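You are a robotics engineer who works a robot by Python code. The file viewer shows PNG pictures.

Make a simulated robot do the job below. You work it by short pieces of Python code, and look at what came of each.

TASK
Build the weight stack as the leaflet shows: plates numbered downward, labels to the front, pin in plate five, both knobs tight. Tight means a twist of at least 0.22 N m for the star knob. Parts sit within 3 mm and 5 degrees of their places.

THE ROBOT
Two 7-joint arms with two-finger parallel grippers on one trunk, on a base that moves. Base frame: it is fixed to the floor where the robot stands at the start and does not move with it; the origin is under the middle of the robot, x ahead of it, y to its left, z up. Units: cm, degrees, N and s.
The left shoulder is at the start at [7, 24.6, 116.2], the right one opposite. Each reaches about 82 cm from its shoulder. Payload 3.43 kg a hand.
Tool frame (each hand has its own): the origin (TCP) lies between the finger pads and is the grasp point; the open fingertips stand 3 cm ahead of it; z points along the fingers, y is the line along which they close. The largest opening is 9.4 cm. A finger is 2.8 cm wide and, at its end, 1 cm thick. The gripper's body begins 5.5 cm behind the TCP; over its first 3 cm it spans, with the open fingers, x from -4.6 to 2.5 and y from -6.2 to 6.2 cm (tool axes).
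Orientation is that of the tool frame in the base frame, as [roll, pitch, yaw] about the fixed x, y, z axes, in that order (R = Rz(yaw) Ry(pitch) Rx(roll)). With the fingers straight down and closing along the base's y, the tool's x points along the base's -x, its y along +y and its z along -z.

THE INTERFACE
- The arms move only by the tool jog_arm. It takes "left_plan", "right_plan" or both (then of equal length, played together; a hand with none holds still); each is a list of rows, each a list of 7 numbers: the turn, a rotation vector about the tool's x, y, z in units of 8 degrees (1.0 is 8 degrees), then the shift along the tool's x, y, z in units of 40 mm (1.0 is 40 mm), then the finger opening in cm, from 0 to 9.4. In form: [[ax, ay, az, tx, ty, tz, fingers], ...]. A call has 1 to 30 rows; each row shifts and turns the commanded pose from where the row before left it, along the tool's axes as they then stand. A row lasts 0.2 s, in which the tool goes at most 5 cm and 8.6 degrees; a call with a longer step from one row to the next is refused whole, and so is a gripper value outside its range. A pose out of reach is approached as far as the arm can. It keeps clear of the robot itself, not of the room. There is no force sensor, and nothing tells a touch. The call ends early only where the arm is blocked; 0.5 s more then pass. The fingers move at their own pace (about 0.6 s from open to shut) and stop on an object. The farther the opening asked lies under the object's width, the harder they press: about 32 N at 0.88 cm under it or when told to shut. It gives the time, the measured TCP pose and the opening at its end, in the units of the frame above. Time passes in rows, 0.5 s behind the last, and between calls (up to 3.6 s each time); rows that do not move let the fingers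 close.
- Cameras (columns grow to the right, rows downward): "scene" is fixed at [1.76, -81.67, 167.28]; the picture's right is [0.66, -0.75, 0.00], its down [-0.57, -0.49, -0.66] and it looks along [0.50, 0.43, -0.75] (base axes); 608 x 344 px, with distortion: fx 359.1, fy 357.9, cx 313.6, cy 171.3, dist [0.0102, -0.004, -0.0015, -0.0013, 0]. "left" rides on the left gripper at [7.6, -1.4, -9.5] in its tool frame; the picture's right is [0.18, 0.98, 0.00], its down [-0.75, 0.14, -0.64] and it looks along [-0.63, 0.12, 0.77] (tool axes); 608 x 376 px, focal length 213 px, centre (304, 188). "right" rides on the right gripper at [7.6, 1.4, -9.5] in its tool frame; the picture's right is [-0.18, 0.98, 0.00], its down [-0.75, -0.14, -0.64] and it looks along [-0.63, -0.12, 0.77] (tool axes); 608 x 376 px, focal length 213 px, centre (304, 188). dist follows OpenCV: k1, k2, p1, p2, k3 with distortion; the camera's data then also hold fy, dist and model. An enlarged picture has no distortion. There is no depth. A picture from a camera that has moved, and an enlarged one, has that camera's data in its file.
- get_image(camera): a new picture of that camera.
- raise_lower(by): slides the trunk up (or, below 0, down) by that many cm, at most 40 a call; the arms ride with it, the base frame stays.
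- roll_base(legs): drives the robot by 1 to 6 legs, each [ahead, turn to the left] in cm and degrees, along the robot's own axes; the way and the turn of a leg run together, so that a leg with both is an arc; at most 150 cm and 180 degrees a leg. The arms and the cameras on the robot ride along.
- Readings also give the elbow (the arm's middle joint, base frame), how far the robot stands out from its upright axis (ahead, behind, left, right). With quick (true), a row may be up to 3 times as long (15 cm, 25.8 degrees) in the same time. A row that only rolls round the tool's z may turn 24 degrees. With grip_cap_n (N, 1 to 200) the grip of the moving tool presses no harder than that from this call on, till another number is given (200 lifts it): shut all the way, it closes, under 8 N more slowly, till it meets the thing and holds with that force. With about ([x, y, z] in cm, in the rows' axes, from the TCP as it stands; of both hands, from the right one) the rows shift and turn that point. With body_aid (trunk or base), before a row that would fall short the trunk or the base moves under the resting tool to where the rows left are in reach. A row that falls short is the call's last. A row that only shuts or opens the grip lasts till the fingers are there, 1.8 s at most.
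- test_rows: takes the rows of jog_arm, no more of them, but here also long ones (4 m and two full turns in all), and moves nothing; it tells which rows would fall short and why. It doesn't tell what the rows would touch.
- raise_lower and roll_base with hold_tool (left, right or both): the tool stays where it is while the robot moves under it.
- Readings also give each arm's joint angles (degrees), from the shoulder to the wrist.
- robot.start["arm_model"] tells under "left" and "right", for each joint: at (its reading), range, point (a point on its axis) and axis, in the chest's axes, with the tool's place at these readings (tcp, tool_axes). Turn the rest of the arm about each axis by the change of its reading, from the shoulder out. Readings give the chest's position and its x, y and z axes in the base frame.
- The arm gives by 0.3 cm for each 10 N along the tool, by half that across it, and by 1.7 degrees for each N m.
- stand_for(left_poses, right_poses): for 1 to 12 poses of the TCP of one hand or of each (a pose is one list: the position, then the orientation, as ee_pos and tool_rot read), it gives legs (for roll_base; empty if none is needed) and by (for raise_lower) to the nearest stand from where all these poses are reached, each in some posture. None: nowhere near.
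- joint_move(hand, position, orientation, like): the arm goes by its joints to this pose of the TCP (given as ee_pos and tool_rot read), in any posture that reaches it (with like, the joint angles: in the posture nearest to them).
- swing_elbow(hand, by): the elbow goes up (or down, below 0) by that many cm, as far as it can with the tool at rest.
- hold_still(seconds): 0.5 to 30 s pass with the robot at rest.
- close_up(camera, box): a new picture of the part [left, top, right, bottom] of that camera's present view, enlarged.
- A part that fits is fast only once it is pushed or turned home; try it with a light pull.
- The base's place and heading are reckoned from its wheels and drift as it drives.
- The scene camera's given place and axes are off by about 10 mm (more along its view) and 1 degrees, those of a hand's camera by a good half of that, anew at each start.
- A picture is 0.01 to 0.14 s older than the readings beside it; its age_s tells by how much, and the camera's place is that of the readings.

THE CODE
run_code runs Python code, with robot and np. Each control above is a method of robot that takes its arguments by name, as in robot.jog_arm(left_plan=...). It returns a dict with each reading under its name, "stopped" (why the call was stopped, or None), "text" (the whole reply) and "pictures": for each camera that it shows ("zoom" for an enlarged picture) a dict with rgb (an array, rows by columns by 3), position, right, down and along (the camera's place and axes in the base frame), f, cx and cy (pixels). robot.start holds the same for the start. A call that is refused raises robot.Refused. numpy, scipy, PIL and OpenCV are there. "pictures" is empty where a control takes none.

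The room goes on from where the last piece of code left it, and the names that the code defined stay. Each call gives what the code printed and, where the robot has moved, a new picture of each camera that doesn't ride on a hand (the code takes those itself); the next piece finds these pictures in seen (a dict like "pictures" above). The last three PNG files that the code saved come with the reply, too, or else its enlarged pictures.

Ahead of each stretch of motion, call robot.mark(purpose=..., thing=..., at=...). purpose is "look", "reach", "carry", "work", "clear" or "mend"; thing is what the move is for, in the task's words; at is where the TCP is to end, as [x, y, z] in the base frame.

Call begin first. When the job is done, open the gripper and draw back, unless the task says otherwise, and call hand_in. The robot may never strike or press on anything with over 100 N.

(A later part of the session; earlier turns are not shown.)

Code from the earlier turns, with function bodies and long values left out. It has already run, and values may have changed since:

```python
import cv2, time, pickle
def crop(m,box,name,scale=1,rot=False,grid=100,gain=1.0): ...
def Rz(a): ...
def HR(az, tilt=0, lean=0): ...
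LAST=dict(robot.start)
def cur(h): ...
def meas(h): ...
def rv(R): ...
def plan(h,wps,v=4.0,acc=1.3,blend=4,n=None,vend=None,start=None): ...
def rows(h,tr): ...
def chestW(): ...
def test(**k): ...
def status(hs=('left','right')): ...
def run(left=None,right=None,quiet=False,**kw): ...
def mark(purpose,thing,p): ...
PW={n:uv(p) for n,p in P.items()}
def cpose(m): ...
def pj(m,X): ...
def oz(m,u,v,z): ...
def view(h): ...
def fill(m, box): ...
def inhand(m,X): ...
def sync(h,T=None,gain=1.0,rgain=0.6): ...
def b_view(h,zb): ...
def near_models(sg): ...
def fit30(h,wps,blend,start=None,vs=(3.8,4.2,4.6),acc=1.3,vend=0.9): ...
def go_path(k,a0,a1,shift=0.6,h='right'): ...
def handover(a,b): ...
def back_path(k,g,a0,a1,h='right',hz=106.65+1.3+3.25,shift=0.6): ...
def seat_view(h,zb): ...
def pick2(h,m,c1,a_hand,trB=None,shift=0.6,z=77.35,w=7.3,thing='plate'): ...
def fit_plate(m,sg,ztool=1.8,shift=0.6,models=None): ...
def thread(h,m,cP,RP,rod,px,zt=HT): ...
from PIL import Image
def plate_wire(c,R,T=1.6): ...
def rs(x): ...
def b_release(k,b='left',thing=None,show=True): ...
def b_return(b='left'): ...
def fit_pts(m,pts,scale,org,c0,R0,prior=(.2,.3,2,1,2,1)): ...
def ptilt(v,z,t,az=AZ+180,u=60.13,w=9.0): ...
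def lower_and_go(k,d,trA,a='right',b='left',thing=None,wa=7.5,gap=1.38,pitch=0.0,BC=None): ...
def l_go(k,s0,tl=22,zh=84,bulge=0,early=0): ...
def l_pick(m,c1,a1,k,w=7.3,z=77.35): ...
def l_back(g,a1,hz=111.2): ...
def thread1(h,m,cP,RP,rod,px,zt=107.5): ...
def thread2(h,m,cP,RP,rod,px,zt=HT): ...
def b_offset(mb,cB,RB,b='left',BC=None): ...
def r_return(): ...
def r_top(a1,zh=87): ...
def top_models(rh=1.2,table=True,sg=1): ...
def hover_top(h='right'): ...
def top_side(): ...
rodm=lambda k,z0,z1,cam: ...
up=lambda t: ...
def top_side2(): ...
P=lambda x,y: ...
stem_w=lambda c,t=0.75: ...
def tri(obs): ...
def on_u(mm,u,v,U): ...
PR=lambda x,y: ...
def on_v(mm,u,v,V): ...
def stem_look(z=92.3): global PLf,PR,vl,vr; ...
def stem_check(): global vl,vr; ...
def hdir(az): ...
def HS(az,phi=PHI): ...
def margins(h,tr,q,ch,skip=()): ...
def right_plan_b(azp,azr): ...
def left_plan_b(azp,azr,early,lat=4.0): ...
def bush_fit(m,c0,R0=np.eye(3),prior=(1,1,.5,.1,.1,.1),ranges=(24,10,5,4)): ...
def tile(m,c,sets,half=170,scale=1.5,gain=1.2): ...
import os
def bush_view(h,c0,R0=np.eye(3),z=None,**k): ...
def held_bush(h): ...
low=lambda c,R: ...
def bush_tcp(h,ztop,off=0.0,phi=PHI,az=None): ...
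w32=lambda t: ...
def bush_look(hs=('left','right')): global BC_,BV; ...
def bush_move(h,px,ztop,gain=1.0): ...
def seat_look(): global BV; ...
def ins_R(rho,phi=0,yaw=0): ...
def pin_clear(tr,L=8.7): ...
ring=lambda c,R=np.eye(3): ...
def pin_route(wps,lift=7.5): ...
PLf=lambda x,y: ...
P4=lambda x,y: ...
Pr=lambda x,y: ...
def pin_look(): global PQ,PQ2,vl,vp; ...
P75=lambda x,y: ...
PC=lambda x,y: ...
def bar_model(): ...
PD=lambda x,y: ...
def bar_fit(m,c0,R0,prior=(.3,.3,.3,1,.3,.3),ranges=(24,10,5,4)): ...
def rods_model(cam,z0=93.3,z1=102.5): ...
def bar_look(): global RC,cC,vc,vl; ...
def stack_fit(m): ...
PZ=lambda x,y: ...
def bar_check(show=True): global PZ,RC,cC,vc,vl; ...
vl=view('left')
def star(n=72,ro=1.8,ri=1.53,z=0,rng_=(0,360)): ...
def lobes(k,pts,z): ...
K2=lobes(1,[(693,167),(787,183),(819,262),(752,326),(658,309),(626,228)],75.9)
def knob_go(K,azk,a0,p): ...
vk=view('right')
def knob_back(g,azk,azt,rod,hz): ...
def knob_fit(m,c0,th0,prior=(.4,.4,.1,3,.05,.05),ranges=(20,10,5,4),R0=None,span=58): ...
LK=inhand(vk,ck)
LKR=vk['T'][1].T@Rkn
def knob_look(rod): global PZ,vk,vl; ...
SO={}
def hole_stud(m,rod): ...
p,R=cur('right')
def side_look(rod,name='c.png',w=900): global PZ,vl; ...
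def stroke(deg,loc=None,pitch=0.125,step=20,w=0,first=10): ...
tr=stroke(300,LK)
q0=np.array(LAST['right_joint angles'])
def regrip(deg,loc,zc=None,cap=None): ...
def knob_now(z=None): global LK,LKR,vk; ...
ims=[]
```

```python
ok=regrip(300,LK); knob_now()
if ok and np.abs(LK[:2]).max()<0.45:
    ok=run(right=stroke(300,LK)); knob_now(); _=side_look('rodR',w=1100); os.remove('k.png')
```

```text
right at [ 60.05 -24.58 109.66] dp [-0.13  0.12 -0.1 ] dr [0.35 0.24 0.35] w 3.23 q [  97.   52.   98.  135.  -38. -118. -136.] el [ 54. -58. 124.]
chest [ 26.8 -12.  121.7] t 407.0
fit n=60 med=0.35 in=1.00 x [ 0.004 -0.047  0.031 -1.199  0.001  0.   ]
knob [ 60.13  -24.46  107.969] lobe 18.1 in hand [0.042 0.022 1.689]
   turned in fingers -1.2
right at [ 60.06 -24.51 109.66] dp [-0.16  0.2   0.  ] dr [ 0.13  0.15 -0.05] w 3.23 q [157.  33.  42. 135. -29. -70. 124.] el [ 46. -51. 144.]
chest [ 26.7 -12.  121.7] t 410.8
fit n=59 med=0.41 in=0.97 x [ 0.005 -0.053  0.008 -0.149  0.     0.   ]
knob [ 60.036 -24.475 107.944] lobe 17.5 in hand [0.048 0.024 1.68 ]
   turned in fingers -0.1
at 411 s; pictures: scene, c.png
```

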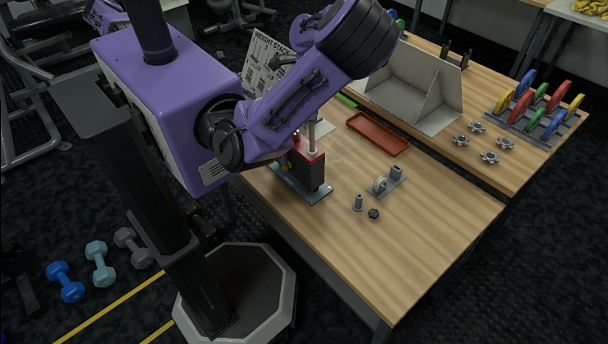

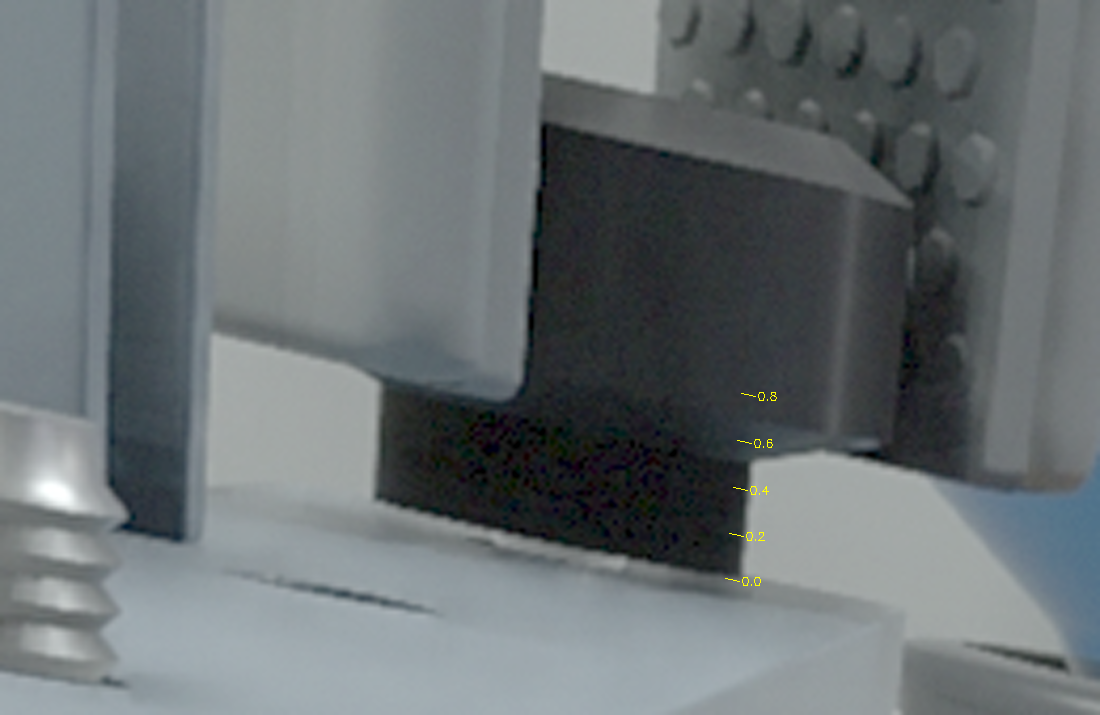

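```python
ok=regrip(240,LK,cap=20); knob_now()
def twist(): return rv(cur('right')[1].T@meas('right')[1])[2]
tw0=twist()
if ok and np.abs(LK[:2]).max()<0.45:
    ok=run(right=stroke(130,LK)); print('twist',twist(),tw0); d=knob_now()
    for k in range(4):
        if not ok or abs(d)>3 or twist()<-0.9: break
        ok=run(right=stroke(24,LK,first=6,step=6),quiet=True); print('twist',twist()); d=knob_now()
    _=side_look('rodR',w=1100); status()
```

```text
right at [ 60.14 -24.45 109.65] dp [-0.06  0.21 -0.01] dr [0.19 0.07 0.35] w 3.25 q [ 109.   52.   86.  135.  -39. -109.  -83.] el [ 53. -57. 128.]
chest [ 26.8 -11.9 121.8] t 415.1
fit n=54 med=0.39 in=0.96 x [-0.08   0.078  0.058 -0.468 -0.    -0.   ]
knob [ 60.198 -24.576 107.908] lobe 17.5 in hand [-0.109  0.026  1.622]
   turned in fingers -0.5
right at [ 59.95 -24.9  109.56] dp [-0.14 -0.08 -0.05] dr [ 0.09 -0.03  0.05] w 3.25 q [134.  48.  62. 135. -38. -90.  34.] el [ 50. -56. 136.]
chest [ 26.7 -12.  121.8] t 417.2
twist -0.05413280714431875 -0.3541324613018672
fit n=59 med=0.44 in=0.98 x [-0.086  0.093 -0.033  0.106  0.    -0.   ]
knob [ 60.03  -24.791 107.882] lobe 7.4 in hand [-0.124  0.021  1.656]
   turned in fingers 0.1
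twist 0.04586716747089979
fit n=59 med=0.40 in=0.95 x [-0.084  0.089  0.01  -0.12   0.    -0.001]
knob [ 59.945 -24.66  107.88 ] lobe 43.1 in hand [-0.12   0.023  1.647]
   turned in fingers -0.1
twist 0.04586716747087835
fit n=59 med=0.46 in=0.98 x [-0.085  0.09  -0.001  0.03   0.001 -0.   ]
knob [ 60.006 -24.599 107.876] lobe 19.1 in hand [-0.122  0.022  1.649]
   turned in fingers 0.0
twist 0.1458670310018641
fit n=59 med=0.42 in=1.00 x [-0.084  0.089  0.001 -0.061  0.     0.   ]
knob [ 59.879 -24.609 107.927] lobe 55.0 in hand [-0.12   0.022  1.649]
   turned in fingers -0.1
twist -0.2543070312556307
fit n=57 med=0.36 in=0.95 x [-0.084  0.078  0.014 -0.009  0.     0.   ]
knob [ 59.959 -24.559 107.874] lobe 31.4 in hand [-0.111  0.028  1.636]
   turned in fingers -0.0
left at [54.61  2.45 99.88] dp [-0.05  0.01  0.07] dr [ 0.09  0.04 -0.  ] w 4.98 q [ -14.   88.  147.  131.  164.   56. -152.] el [ 35.  42. 118.]
right at [ 59.87 -24.57 109.6 ] dp [-0.13  0.1   0.02] dr [-0.    0.22  0.25] w 3.25 q [153.  36.  44. 135. -31. -73. 114.] el [ 47. -52. 143.]
chest [ 26.7 -11.9 121.9] t 422.4
at 422 s; pictures: scene, k.png, c.png
```

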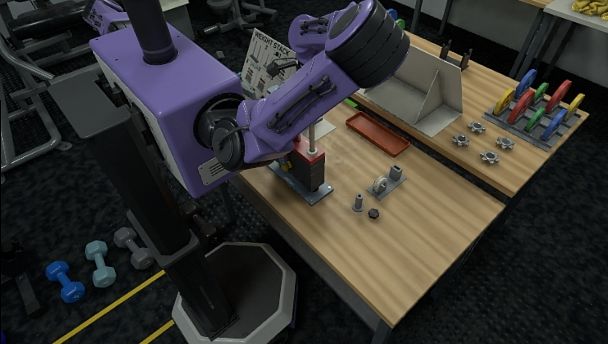

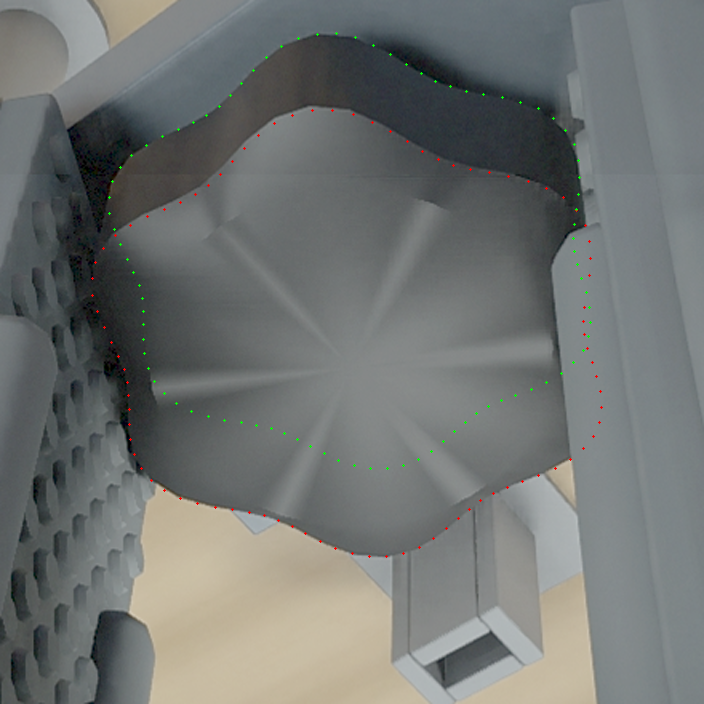

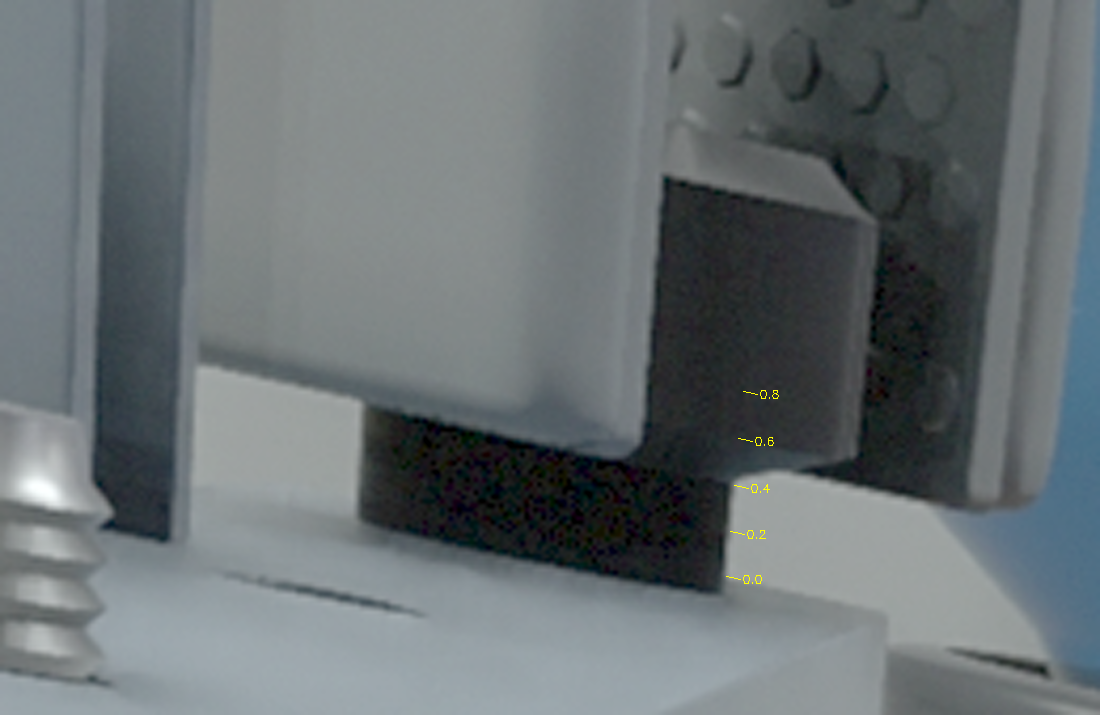

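```python
for k in range(2):
    ok=run(right=stroke(24,LK,first=6,step=6),quiet=True); print('twist',twist(),LAST['right_width'],LAST['right_joint angles'][6]); d=knob_now()
    if not ok or abs(d)>3 or twist()<-0.9: break
_=side_look('rodR',w=1100); status()
```

```text
twist -0.35439372131429553 3.25 132.5
fit n=59 med=0.43 in=0.98 x [-0.083  0.082 -0.006  0.068  0.     0.   ]
knob [ 60.022 -24.567 107.822] lobe 7.6 in hand [-0.114  0.025  1.642]
   turned in fingers 0.1
twist -0.5543932136155494 3.25 148.8
fit n=57 med=0.41 in=1.00 x [-0.079  0.078  0.008  0.18   0.    -0.   ]
knob [ 60.126 -24.569 107.809] lobe 43.9 in hand [-0.108  0.024  1.635]
   turned in fingers 0.2
left at [54.74  2.48 99.85] dp [0.08 0.04 0.04] dr [ 0.09  0.06 -0.2 ] w 4.98 q [ -14.   88.  147.  131.  164.   56. -152.] el [ 35.  42. 118.]
right at [ 60.02 -24.66 109.48] dp [-0.03 -0.07 -0.08] dr [0.26 0.18 0.55] w 3.25 q [163.  26.  36. 135. -23. -62. 149.] el [ 44. -48. 147.]
chest [ 26.7 -11.9 121.9] t 425.1
at 425 s; pictures: scene, k.png, c.png
```

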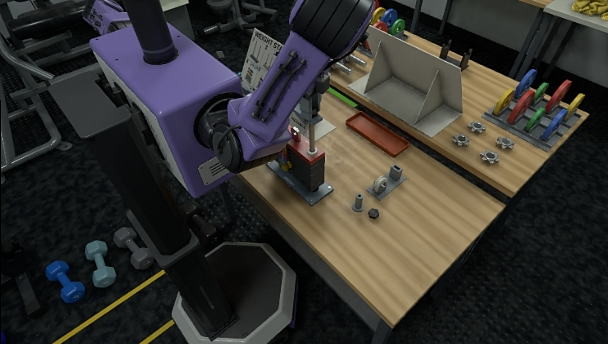

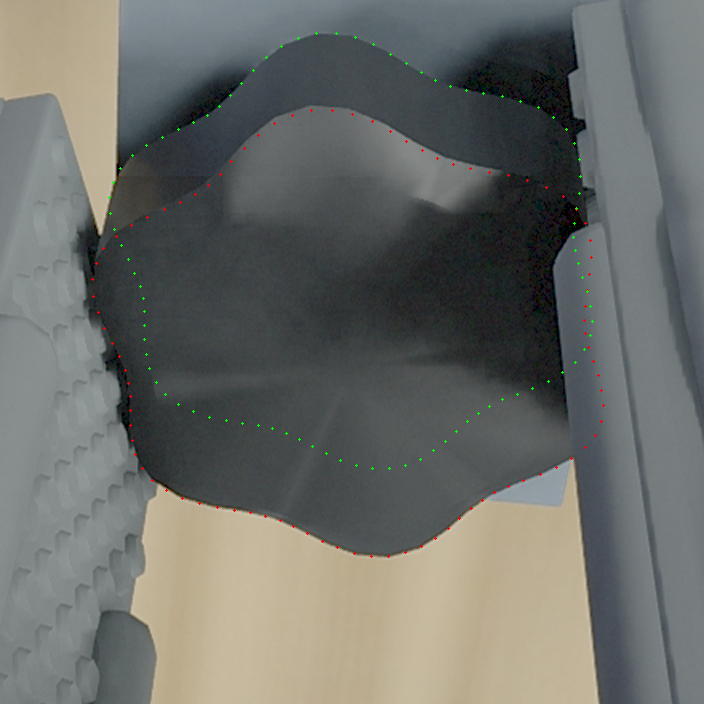

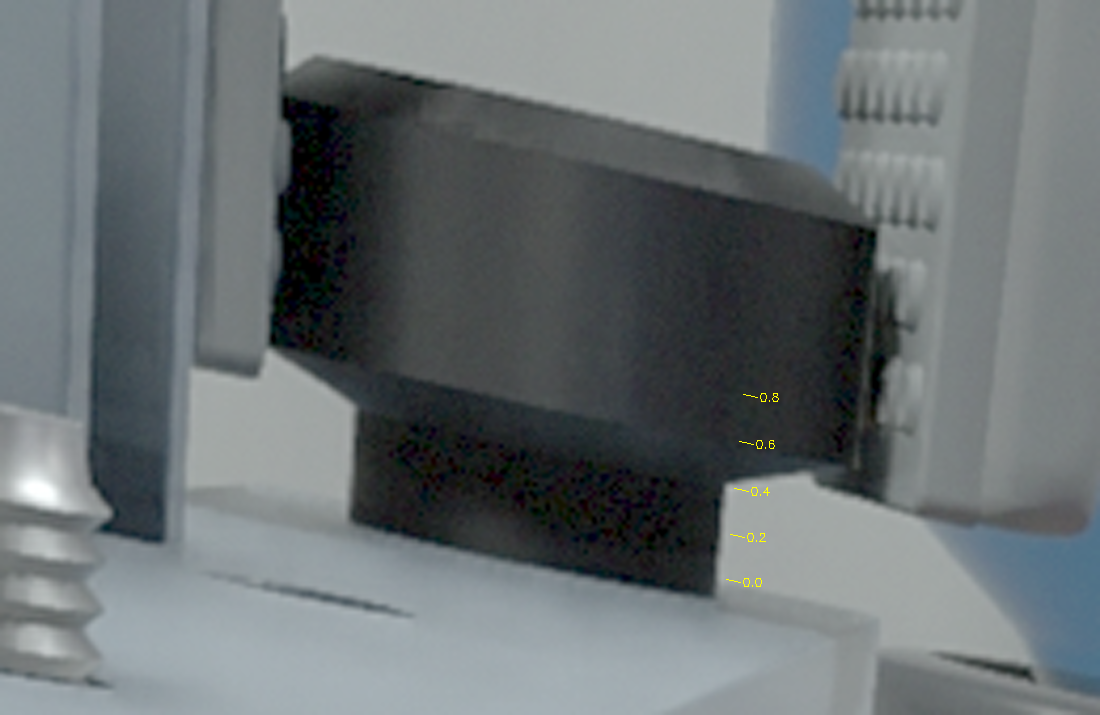

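```python
ok=run(right=stroke(18,LK,first=6,step=6)); print('twist',twist(),LAST['right_width'],LAST['right_joint angles'][6]); d=knob_now(); os.remove('k.png')
import re; print(re.findall('right joints allow.*',LAST['text']))
```

```text
right at [ 60.03 -24.55 109.43] dp [-0.05  0.03 -0.12] dr [0.6  0.18 1.06] w 3.25 q [166.  22.  33. 135. -18. -59. 160.] el [ 43. -46. 148.]
chest [ 26.7 -11.8 121.8] t 426.1
twist -1.0551693147592722 3.25 160.5
fit n=59 med=0.04 in=0.98 x [-0.047  0.033 -0.     2.177  0.001  0.   ]
knob [ 60.108 -24.58  107.821] lobe 28.6 in hand [-0.053  0.022  1.635]
   turned in fingers 2.2
["right joints allow a turn about the tool's z of: [10.0, -360.0]"]
at 426 s; pictures: scene, 1525_zoom.png, 1526_zoom.png
```

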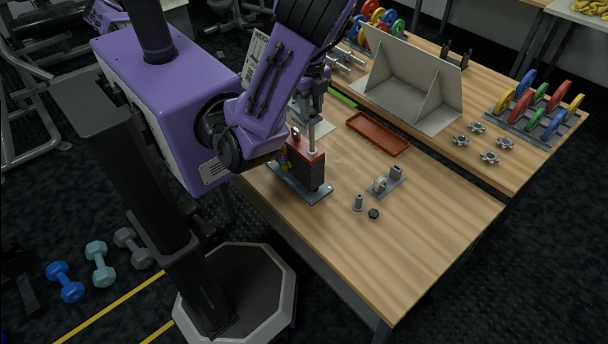

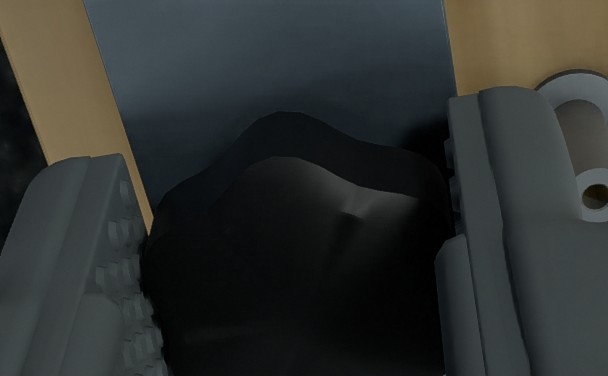

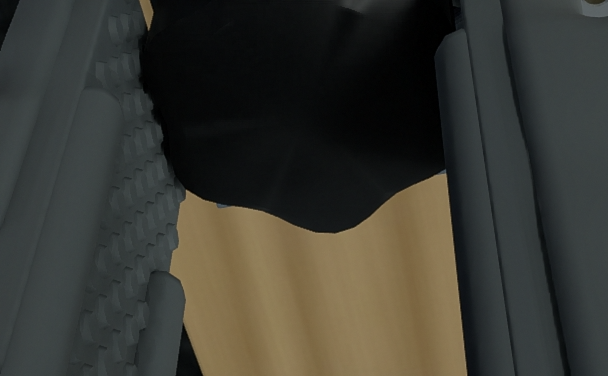

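```python
p,R=cur('right'); a0=np.degrees(np.arctan2(R[1,0],R[0,0])); print(a0); azk=303.3
mark('clear','star knob',p+[0,0,4]); ok=run(right=[(p,R,4.8)],quiet=True)
aa=np.linspace(a0,azk,7); c=np.r_[K2[0][:2],82.0]
t1=plan('right',[(p+[0,0,3.5],HR(a0+4),4.8),(np.array([65,-30,113]),HR(aa[1]),5),(np.array([68,-38,104]),HR(aa[3]),5),(np.r_[c[:2],90],HR(aa[5]+15),5),(c,HR(azk),5)],v=4.4,vend=0.7,blend=2.5)
q=margins('right',t1,LAST['right_joint angles'],chestW(),skip=('knobs',))
mark('reach','star knob',c-[0,0,4.4]); ok=run(right=t1,grip_cap_n=200)
vk=view('right'); ck,thk,_=knob_fit(vk,np.r_[K2[0][:2],75.85],K2[1],prior=(.6,.6,.1,4,.05,.05),ranges=(24,12,6,4),span=90)
_=side_look('rodR',w=800)
```

```text
87.99999999999999
right rows 32 err 0.00 lim 1 q [104.  65.  37. 111. -85. -59. -60.] el [ 48. -62. 123.] [(1.69, 'bar', 'fing', 0), (1.95, 'rodR', 'fing', 0), (2.66, 'tube', 'fing', 31), (2.82, 'pulley', 'fing', 31)]
   margins [  1.  45. 110.   9.  79.  79.  11.] err 0.01
right at [ 67.22 -45.26  81.87] dp [-0.02 -0.08 -0.13] dr [0.09 0.42 0.25] w 4.94 q [103.  65.  38. 111. -84. -60. -60.] el [ 48. -62. 123.]
chest [ 26.7 -12.  121.5] t 434.5
fit n=55 med=0.09 in=0.98 x [ 0.083 -0.182 -0.014 -2.971  0.    -0.   ]
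knob [ 67.338 -45.357  75.836] lobe 0.3 in hand [ 0.117 -0.12   6.017]
at 435 s; pictures: scene, k.png, c.png
```

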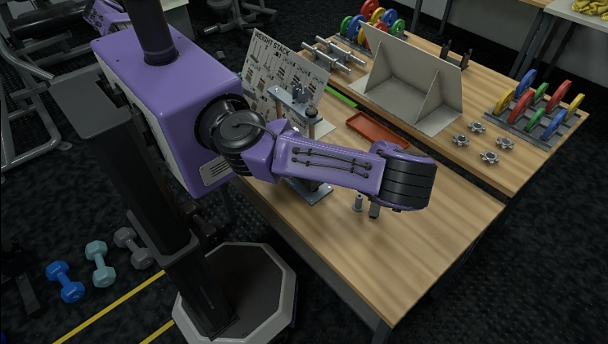

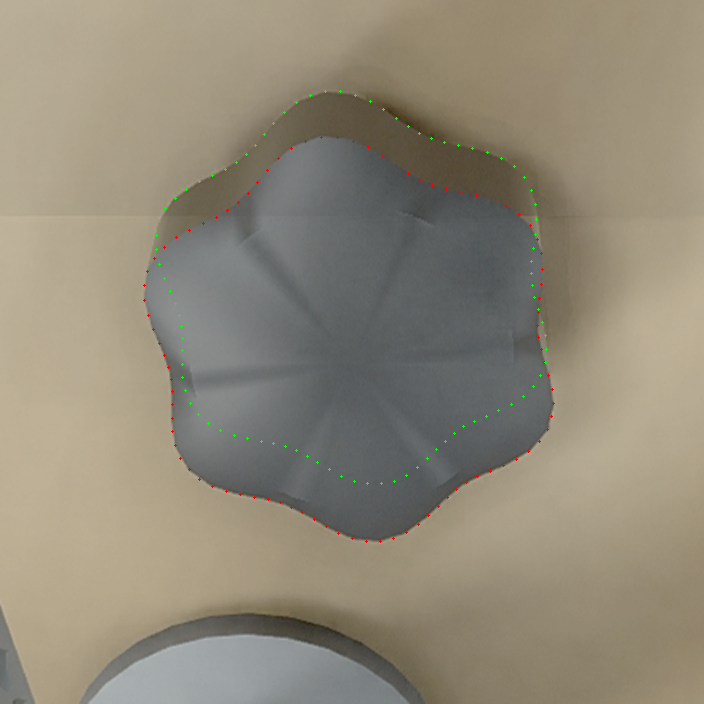

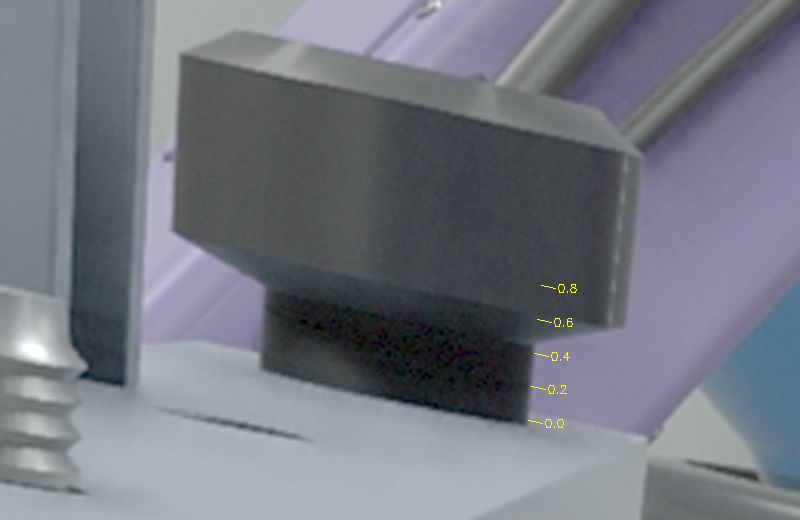

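```python
sync('right',vk['T'],1,1); azk=300+(thk+30)%60-30; Rk=HR(azk); g=ck+[0,0,1.75]+0.08*Rk[:,0]
mark('reach','star knob',g); ok=run(right=plan('right',[(g+[0,0,2],Rk,4.6),(g,Rk,4.4)],v=1.6,acc=0.7,vend=0.4,blend=0.8))
vk=view('right'); ck,thk,_=knob_fit(vk,ck,thk,prior=(.4,.4,.1,3,.05,.05)); L_=inhand(vk,ck)
if ok and np.abs(L_[:2]).max()<0.5:
    p,R=cur('right'); pn=p+R@[L_[0],L_[1]*0.7,np.clip(L_[2]-1.75,-.15,.15)]
    ok=run(right=[(pn,R,3.8),(pn,R,0)])
    vk=view('right'); ck,thk,Rkn=knob_fit(vk,ck,thk); LK=inhand(vk,ck); LKR=vk['T'][1].T@Rkn
    hz=106.65+0.5+1.7+LK[2]; AZT=445
    tr=knob_back(pn,azk,AZT,'rodL',hz); q=margins('right',[(a,b,3.2) for a,b,_ in tr],LAST['right_joint angles'],chestW(),skip=('knobs',))
```

```text
right at [ 67.33 -45.23  77.62] dp [-0.05  0.2   0.03] dr [ 0.43  0.25 -0.13] w 4.39 q [ 96.  60.  38. 105. -87. -51. -58.] el [ 50. -61. 121.]
chest [ 26.7 -12.  121.5] t 436.3
fit n=60 med=0.33 in=0.98 x [-0.068  0.08   0.04  -0.08   0.     0.   ]
knob [ 67.269 -45.278  75.876] lobe 0.2 in hand [-0.082  0.043  1.627]
right at [ 67.33 -45.13  77.55] dp [ 0.02  0.25 -0.16] dr [ 0.43  0.25 -0.13] w 3.21 q [ 96.  60.  37. 105. -87. -51. -58.] el [ 50. -61. 121.]
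chest [ 26.7 -12.  121.5] t 436.8
fit n=59 med=0.44 in=1.00 x [-0.017  0.068  0.007 -0.084  0.    -0.   ]
knob [ 67.252 -45.21   75.882] lobe 0.1 in hand [-0.043  0.02   1.639]
right rows 27 err 0.00 lim 18 q [ 122.   18.   78.  116.  -36.  -91. -147.] el [ 58. -42. 136.] [(1.37, 'rodL', 'fing', 26), (1.49, 'bar', 'fing', 26), (2.93, 'tube', 'fing', 1), (3.65, 'pulley', 'fing', 0)]
   margins [37. 41. 67. 18. 77. 61. 24.] err 0.01
at 437 s; pictures: scene, k.png
```

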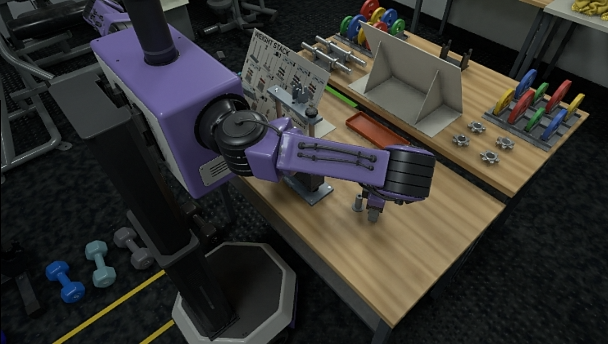

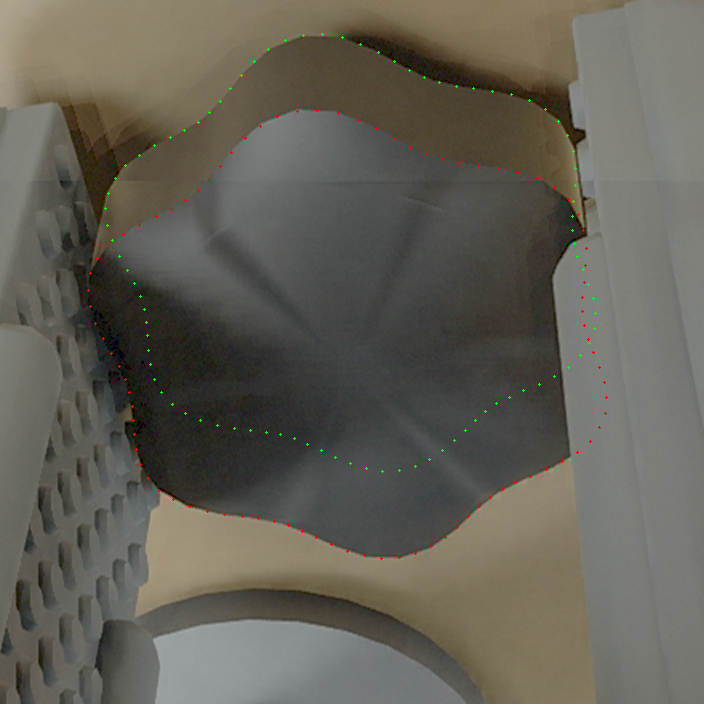

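```python
import inspect
print(status())
print(len(tr), LK, LKR)
```

```text
left at [54.78  2.44 99.97] dp [0.12 0.   0.16] dr [ 0.28  0.1  -0.3 ] w 4.98 q [ -14.   88.  147.  131.  165.   56. -152.] el [ 35.  41. 118.]
right at [ 67.33 -45.13  77.55] dp [ 0.02  0.25 -0.16] dr [ 0.43  0.25 -0.13] w 3.21 q [ 96.  60.  37. 105. -87. -51. -58.] el [ 50. -61. 121.]
chest [ 26.7 -12.  121.5] t 436.8
None
27 [-0.043  0.02   1.639] [[ 0.502 -0.865 -0.003]
 [-0.865 -0.502  0.003]
 [-0.004  0.001 -1.   ]]
at 437 s; pictures: none, as the robot has not moved
```

```python
print(tr[0][0], tr[-1][0], tr[-1][2])
mark('carry','star knob',tr[-1][0]); ok=run(right=tr); 
if ok: ck=knob_look('rodL')
```

```text
[ 67.31  -45.37   78.596] [ 60.057  -9.608 110.489] 0.0
right at [ 60.34  -9.47 110.78] dp [0.28 0.14 0.29] dr [ 0.32  0.17 -0.55] w 3.21 q [ 122.   17.   77.  115.  -36.  -90. -147.] el [ 59. -42. 137.]
chest [ 26.8 -11.8 122.1] t 442.7
fit n=60 med=0.39 in=1.00 x [-0.003  0.008 -0.011 -0.058  0.    -0.   ]
knob [ 60.329  -9.486 109.111] lobe 24.4 in hand [-0.051  0.018  1.65 ]
knob-stud [0.256 0.166 2.463]
at 443 s; pictures: scene, c.png, s.png, b.png
```

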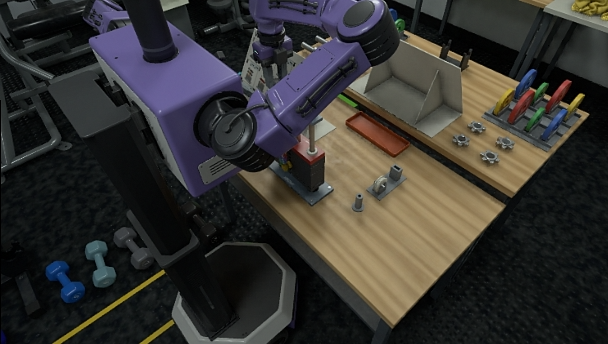

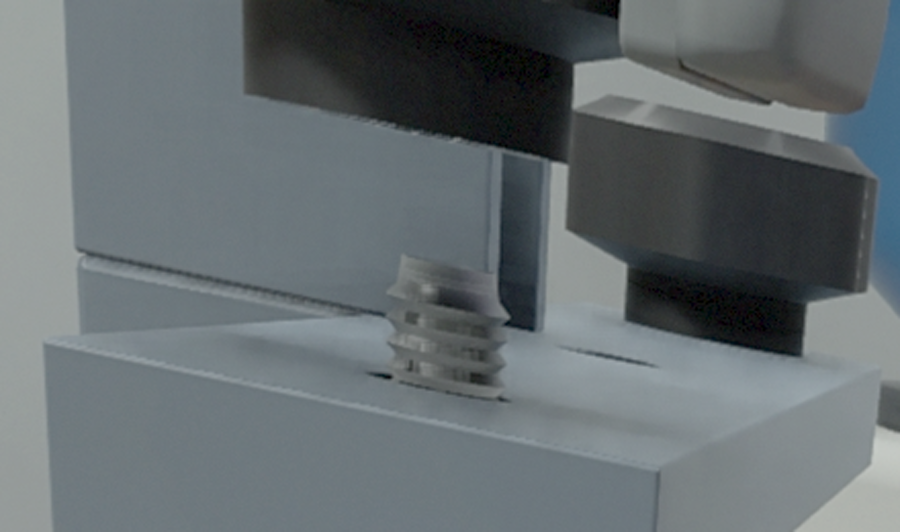

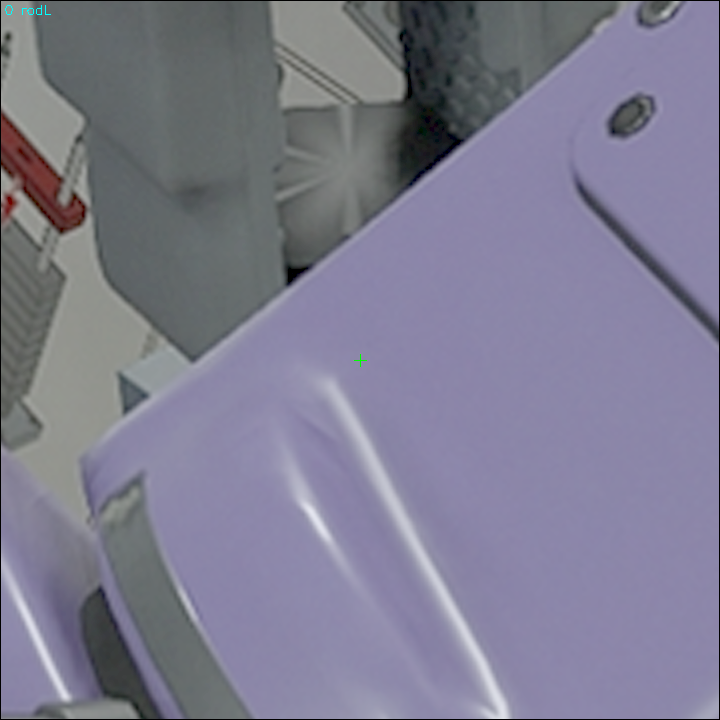

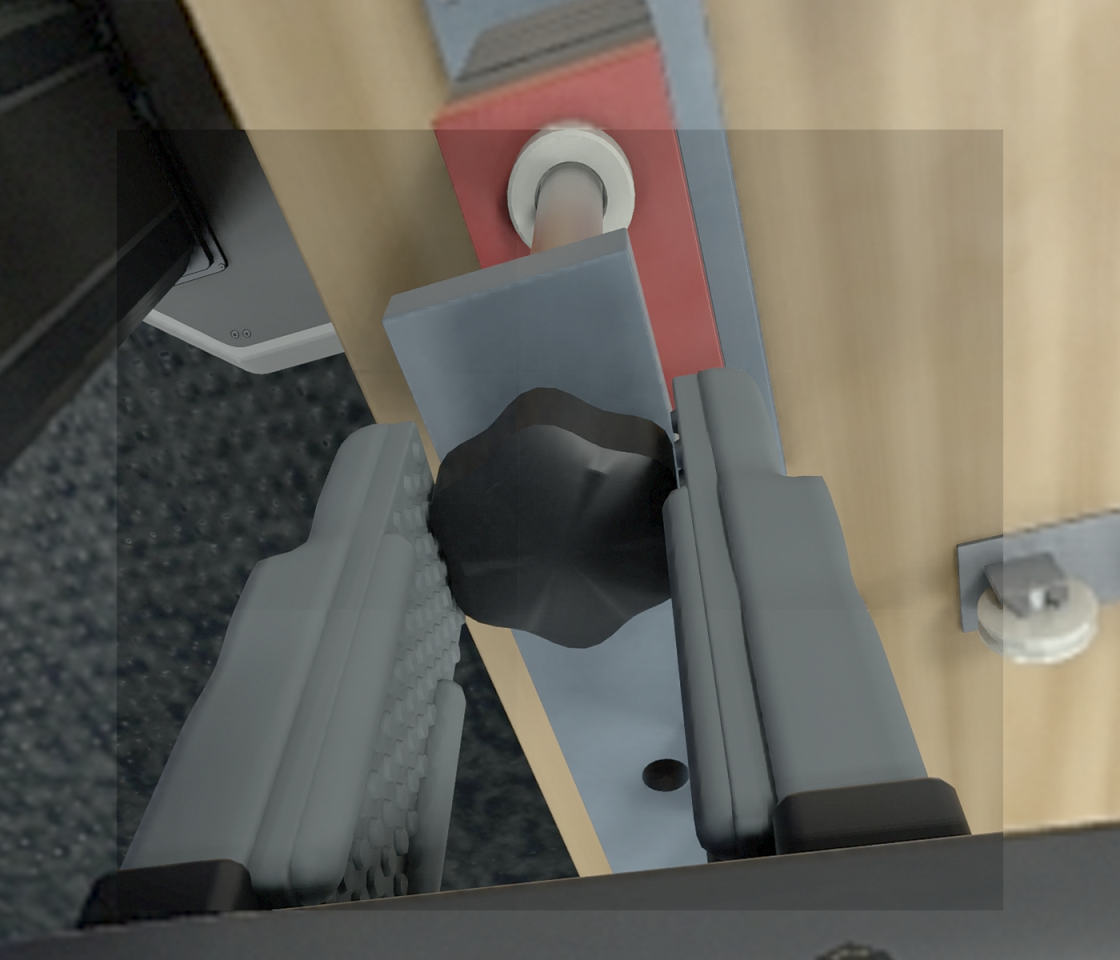

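```python
a=on_v(vl,*PZ(409,129),-9.65); b=on_v(vl,*PZ(450,265),-9.65); print('hub',a,'stud',b,a-b)
PB=lambda x,y:(1100+x/0.8,300+y/0.8)
for xy in [(384,322),(628,255),(664,775),(391,297),(626,229)]: print(xy, oz(vk,*PB(*xy),106.0), oz(vk,*PB(*xy),104.0))
print(ck, SO, vl['T'][0], cpose(vl) if False else '')
```

```text
hub [ 60.355  -9.65  107.281] stud [ 60.075  -9.65  106.64 ] [0.28  0.    0.641]
(384, 322) [ 58.318  -7.155 106.   ] [ 57.71   -7.792 104.   ]
(628, 255) [ 61.854  -7.178 106.   ] [ 61.746  -7.819 104.   ]
(664, 775) [ 60.121 -17.075 106.   ] [ 59.769 -19.114 104.   ]
(391, 297) [ 58.549  -6.853 106.   ] [ 57.974  -7.447 104.   ]
(626, 229) [ 61.909  -6.844 106.   ] [ 61.809  -7.437 104.   ]
[ 60.329  -9.486 109.111] {'rodL': array([7.43 , 0.043, 0.671]), 'rodR': array([-7.578,  0.078,  0.671])} [54.786  2.463 99.903] 
at 443 s; pictures: none, as the robot has not moved
```

```python
p,R=cur('right'); e=p+[-0.24,-0.16,-0.42]; mark('carry','star knob',e)
run(right=[(p+(e-p)*[0.6,0.6,0.3],R,0),(e,R,0)]); ck=knob_look('rodL'); os.remove('s.png'); os.remove('b.png')
```

```text
right at [ 59.95  -9.58 110.47] dp [0.13 0.19 0.4 ] dr [ 0.32  0.17 -0.55] w 3.21 q [ 122.   18.   77.  116.  -37.  -89. -146.] el [ 58. -42. 136.]
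chest [ 26.8 -11.8 122.1] t 443.4
fit n=60 med=0.46 in=1.00 x [-0.002  0.005 -0.008 -0.038  0.001 -0.   ]
knob [ 60.078  -9.629 108.76 ] lobe 24.5 in hand [-0.048  0.018  1.646]
knob-stud [0.005 0.024 2.112]
at 443 s; pictures: scene, c.png
```

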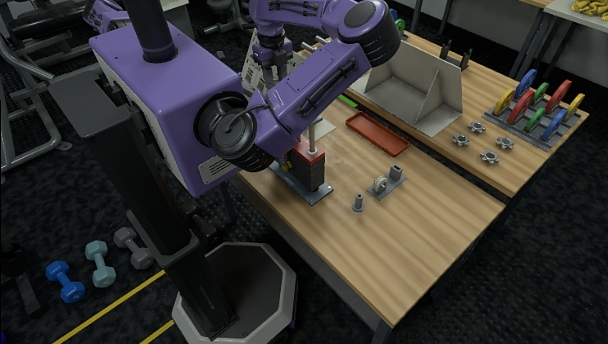

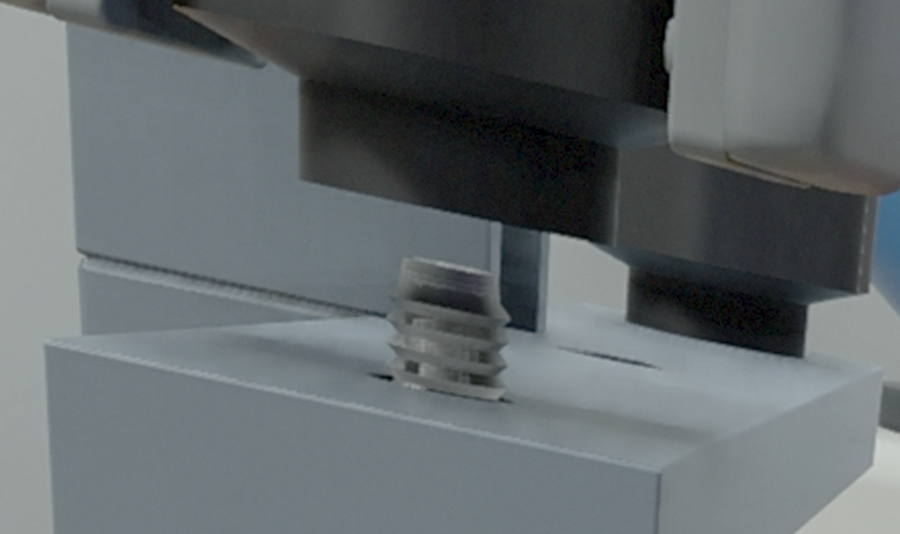

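```python
a=on_v(vl,*PZ(457,212),-9.65); b=on_v(vl,*PZ(451,267),-9.65); print('hub',a,'stud',b,a-b)
p,R=cur('right'); e=p+[0,0,-0.62]; mark('carry','star knob',e)
run(right=[(p+(e-p)*0.5,R,0),(p+(e-p)*0.8,R,0),(e,R,0)]); knob_now(); side_look('rodL'); os.remove('k.png')
```

```text
hub [ 60.042  -9.65  106.921] stud [ 60.071  -9.65  106.632] [-0.029  0.     0.288]
right at [ 59.99  -9.64 109.96] dp [0.17 0.13 0.51] dr [ 0.42  0.16 -0.55] w 3.21 q [ 121.   18.   77.  116.  -38.  -89. -147.] el [ 59. -43. 136.]
chest [ 26.7 -11.9 122.1] t 444.3
fit n=60 med=0.44 in=1.00 x [-0.023 -0.01   0.011  0.197  0.     0.   ]
knob [ 60.051  -9.602 108.322] lobe 24.6 in hand [-0.003  0.025  1.628]
   turned in fingers 0.2
at 444 s; pictures: scene, c.png
```

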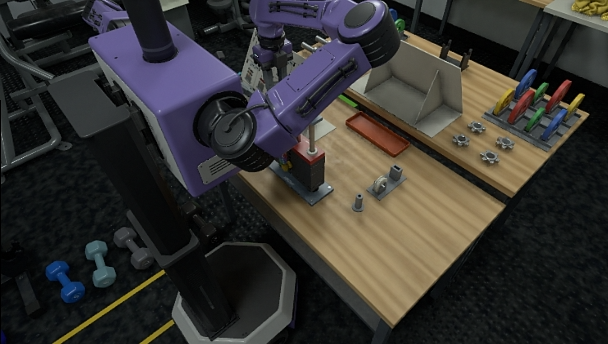

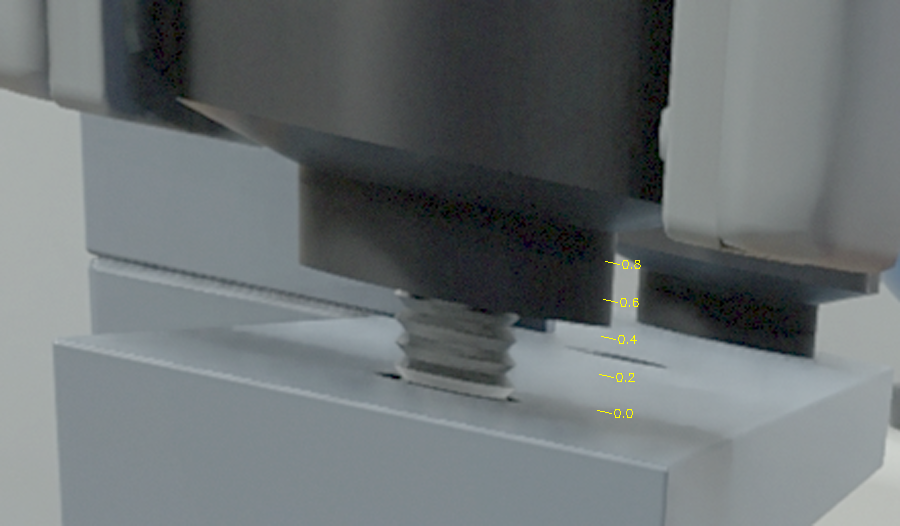

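```python
mark('work','star knob',cur('right')[0]); ok=run(right=stroke(300,LK)); print(twist()); knob_now(); side_look('rodL'); os.remove('k.png')
```

```text
right at [ 59.87  -9.59 110.  ] dp [0.04 0.2  0.66] dr [-0.06 -0.08 -0.05] w 3.21 q [160.  -4.  49. 117.  -2. -57. 110.] el [ 45. -33. 149.]
chest [ 26.7 -11.8 122.2] t 448.1
0.04586716747090629
fit n=59 med=0.46 in=1.00 x [-0.023 -0.002 -0.007  0.099  0.    -0.001]
knob [ 59.886  -9.634 108.31 ] lobe 25.0 in hand [-0.01   0.021  1.635]
   turned in fingers 0.1
at 448 s; pictures: scene, c.png
```

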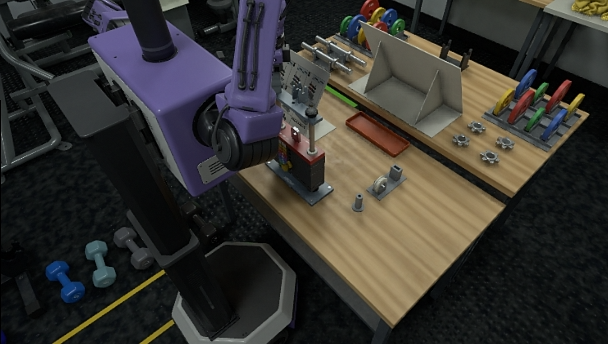

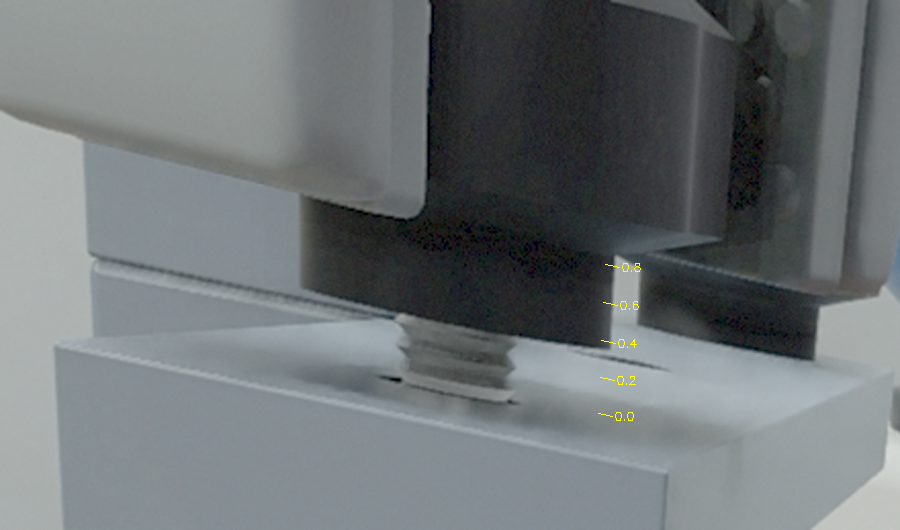

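```python
print([ (j['range']) for j in robot.start['arm_model']['right']['joints']] if 'joints' in robot.start['arm_model']['right'] else robot.start['arm_model']['right'])
p,R=cur('right'); n=13
trt=[(p,R,4.4)]+[(p+[0,0,0.15],R@Rz(-300*(k+1)/n),4.4) for k in range(n)]
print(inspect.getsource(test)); print(test('right',trt))
```

```text
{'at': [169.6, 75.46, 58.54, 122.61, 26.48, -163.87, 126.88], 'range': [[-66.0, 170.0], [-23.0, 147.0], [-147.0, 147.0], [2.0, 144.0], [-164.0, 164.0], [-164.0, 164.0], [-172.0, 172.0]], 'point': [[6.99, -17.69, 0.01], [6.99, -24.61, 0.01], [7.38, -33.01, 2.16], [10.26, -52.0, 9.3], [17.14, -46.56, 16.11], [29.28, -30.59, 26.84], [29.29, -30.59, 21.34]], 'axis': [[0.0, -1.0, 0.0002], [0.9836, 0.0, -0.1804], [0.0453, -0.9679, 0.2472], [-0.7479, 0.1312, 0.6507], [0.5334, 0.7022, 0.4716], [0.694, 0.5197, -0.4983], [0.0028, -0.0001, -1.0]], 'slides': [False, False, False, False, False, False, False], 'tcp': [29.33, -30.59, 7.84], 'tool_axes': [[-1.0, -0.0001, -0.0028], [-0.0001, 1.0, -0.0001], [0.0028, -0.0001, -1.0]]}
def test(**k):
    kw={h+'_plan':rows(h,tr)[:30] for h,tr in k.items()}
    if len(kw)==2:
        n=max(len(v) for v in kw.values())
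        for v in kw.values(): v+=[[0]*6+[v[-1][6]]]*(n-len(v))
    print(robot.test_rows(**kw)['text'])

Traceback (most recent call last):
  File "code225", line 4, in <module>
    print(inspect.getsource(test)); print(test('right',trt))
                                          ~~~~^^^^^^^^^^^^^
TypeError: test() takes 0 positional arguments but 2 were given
at 448 s; pictures: none, as the robot has not moved
```

```python
test(right=trt)
```

```text
every row is in reach
at 448 s; pictures: scene
```

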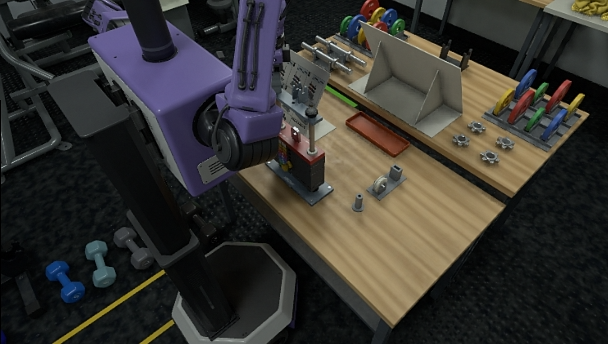

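```python
p,R=cur('right'); mark('work','star knob',p); ok=regrip(300,LK,zc=p[2]+0.1); knob_now(); os.remove('k.png')
if ok and 3.1<LAST['right_finger opening' if 'right_finger opening' in LAST else [k for k in LAST if k.startswith('right') and ('open' in k or 'width' in k or 'grip' in k)][0]]<3.35:
    ok=run(right=stroke(300,LK)); print(twist()); knob_now(); side_look('rodL'); os.remove('k.png')
print([k for k in LAST])
```

```text
right at [ 60.02  -9.74 109.54] dp [0.17 0.04 0.1 ] dr [ 0.42  0.16 -0.15] w 3.21 q [  92.   19.   99.  117.  -43. -120. -126.] el [ 62. -43. 124.]
chest [ 26.8 -12.  122.5] t 452.3
fit n=60 med=0.46 in=1.00 x [ 0.053 -0.144  0.388 -0.194  0.     0.   ]
knob [ 60.077  -9.54  108.241] lobe 25.0 in hand [0.15  0.027 1.246]
   turned in fingers -0.2
right at [ 60.04  -9.82 109.33] dp [ 0.04 -0.08 -0.01] dr [ 0.2   0.11 -0.35] w 3.21 q [159.  -3.  49. 116.  -3. -57. 110.] el [ 46. -32. 149.]
chest [ 26.6 -12.  122.2] t 456.1
0.34604127305094134
fit n=59 med=0.48 in=1.00 x [ 0.057 -0.143 -0.01   0.059  0.     0.   ]
knob [ 59.948  -9.632 108.128] lobe 24.6 in hand [0.152 0.022 1.256]
   turned in fingers 0.1
['stopped', 'text', 'clock', 'left_ee_pos', 'left_tool_rot', 'left_width', 'left_joint angles', 'left_elbow', 'right_ee_pos', 'right_tool_rot', 'right_width', 'right_joint angles', 'right_elbow', 'trunk travel left (down, up)', 'robot x, y, heading', 'stands out', 'chest position', 'chest axes', 'pictures', 'arm_model', "left joints allow a turn about the tool's z of", "right joints allow a turn about the tool's z of", 'left hand out of reach, approached as far as the arm can']
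at 456 s; pictures: scene, c.png
```

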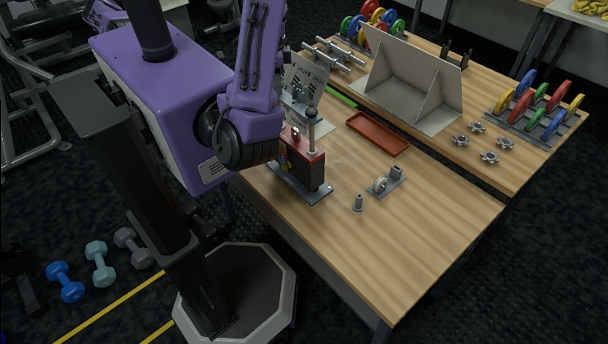

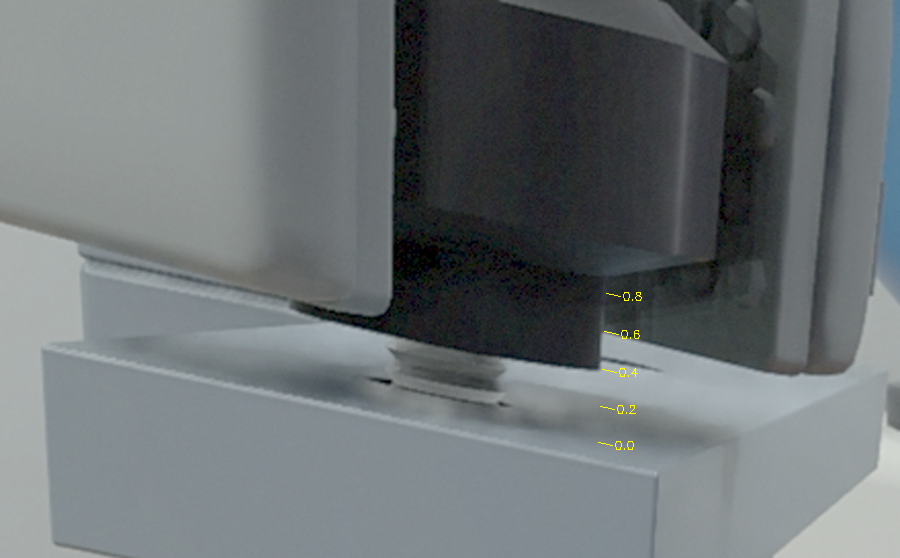

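```python
for k in range(2):
    p,R=cur('right'); mark('work','star knob',p); ok=regrip(300,LK,zc=109.65); knob_now()
    if not(ok and 3.1<LAST['right_width']<3.35): break
    ok=run(right=stroke(300,LK)); print('twist',twist()); knob_now()
    if not ok: break
side_look('rodL'); os.remove('k.png')
```

```text
right at [ 60.05  -9.46 109.67] dp [0.16 0.18 0.02] dr [ 0.31  0.07 -0.05] w 3.21 q [  92.   18.  100.  116.  -42. -121. -125.] el [ 62. -43. 124.]
chest [ 26.8 -12.  121.8] t 460.3
fit n=60 med=0.44 in=1.00 x [-0.037  0.015 -0.315 -0.569  0.001 -0.   ]
knob [ 60.064  -9.483 108.065] lobe 24.6 in hand [-0.03   0.023  1.571]
   turned in fingers -0.6
right at [ 59.86  -9.61 109.59] dp [-0.    0.06  0.04] dr [ 0.31  0.27 -0.55] w 3.21 q [159.  -3.  49. 116.  -3. -57. 111.] el [ 46. -33. 149.]
chest [ 26.6 -11.9 122. ] t 464.1
twist 0.5462138893151387
fit n=59 med=0.11 in=1.00 x [-0.03   0.006  0.01   0.04   0.     0.   ]
knob [ 59.893  -9.597 108.048] lobe 24.0 in hand [-0.02   0.022  1.561]
   turned in fingers 0.0
right at [ 60.07  -9.58 109.73] dp [0.18 0.09 0.08] dr [ 0.21  0.08 -0.15] w 3.21 q [  91.   18.  100.  116.  -43. -122. -124.] el [ 62. -43. 124.]
chest [ 26.7 -12.  122.7] t 468.7
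fit n=59 med=0.45 in=1.00 x [-0.046  0.03  -0.091 -0.661  0.001 -0.   ]
knob [ 60.143  -9.575 108.067] lobe 23.8 in hand [-0.049  0.024  1.652]
   turned in fingers -0.7
right at [ 59.81  -9.63 109.56] dp [-0.05  0.08  0.01] dr [ 0.44 -0.07 -0.65] w 3.21 q [158.  -2.  50. 117.  -6. -56. 113.] el [ 46. -33. 148.]
chest [ 26.6 -11.8 122.6] t 472.5
twist 0.646562031768536
fit n=59 med=0.40 in=1.00 x [-0.039  0.023  0.02   0.047 -0.     0.   ]
knob [ 59.919  -9.558 107.905] lobe 23.5 in hand [-0.04   0.021  1.632]
   turned in fingers 0.0
at 473 s; pictures: scene, c.png
```

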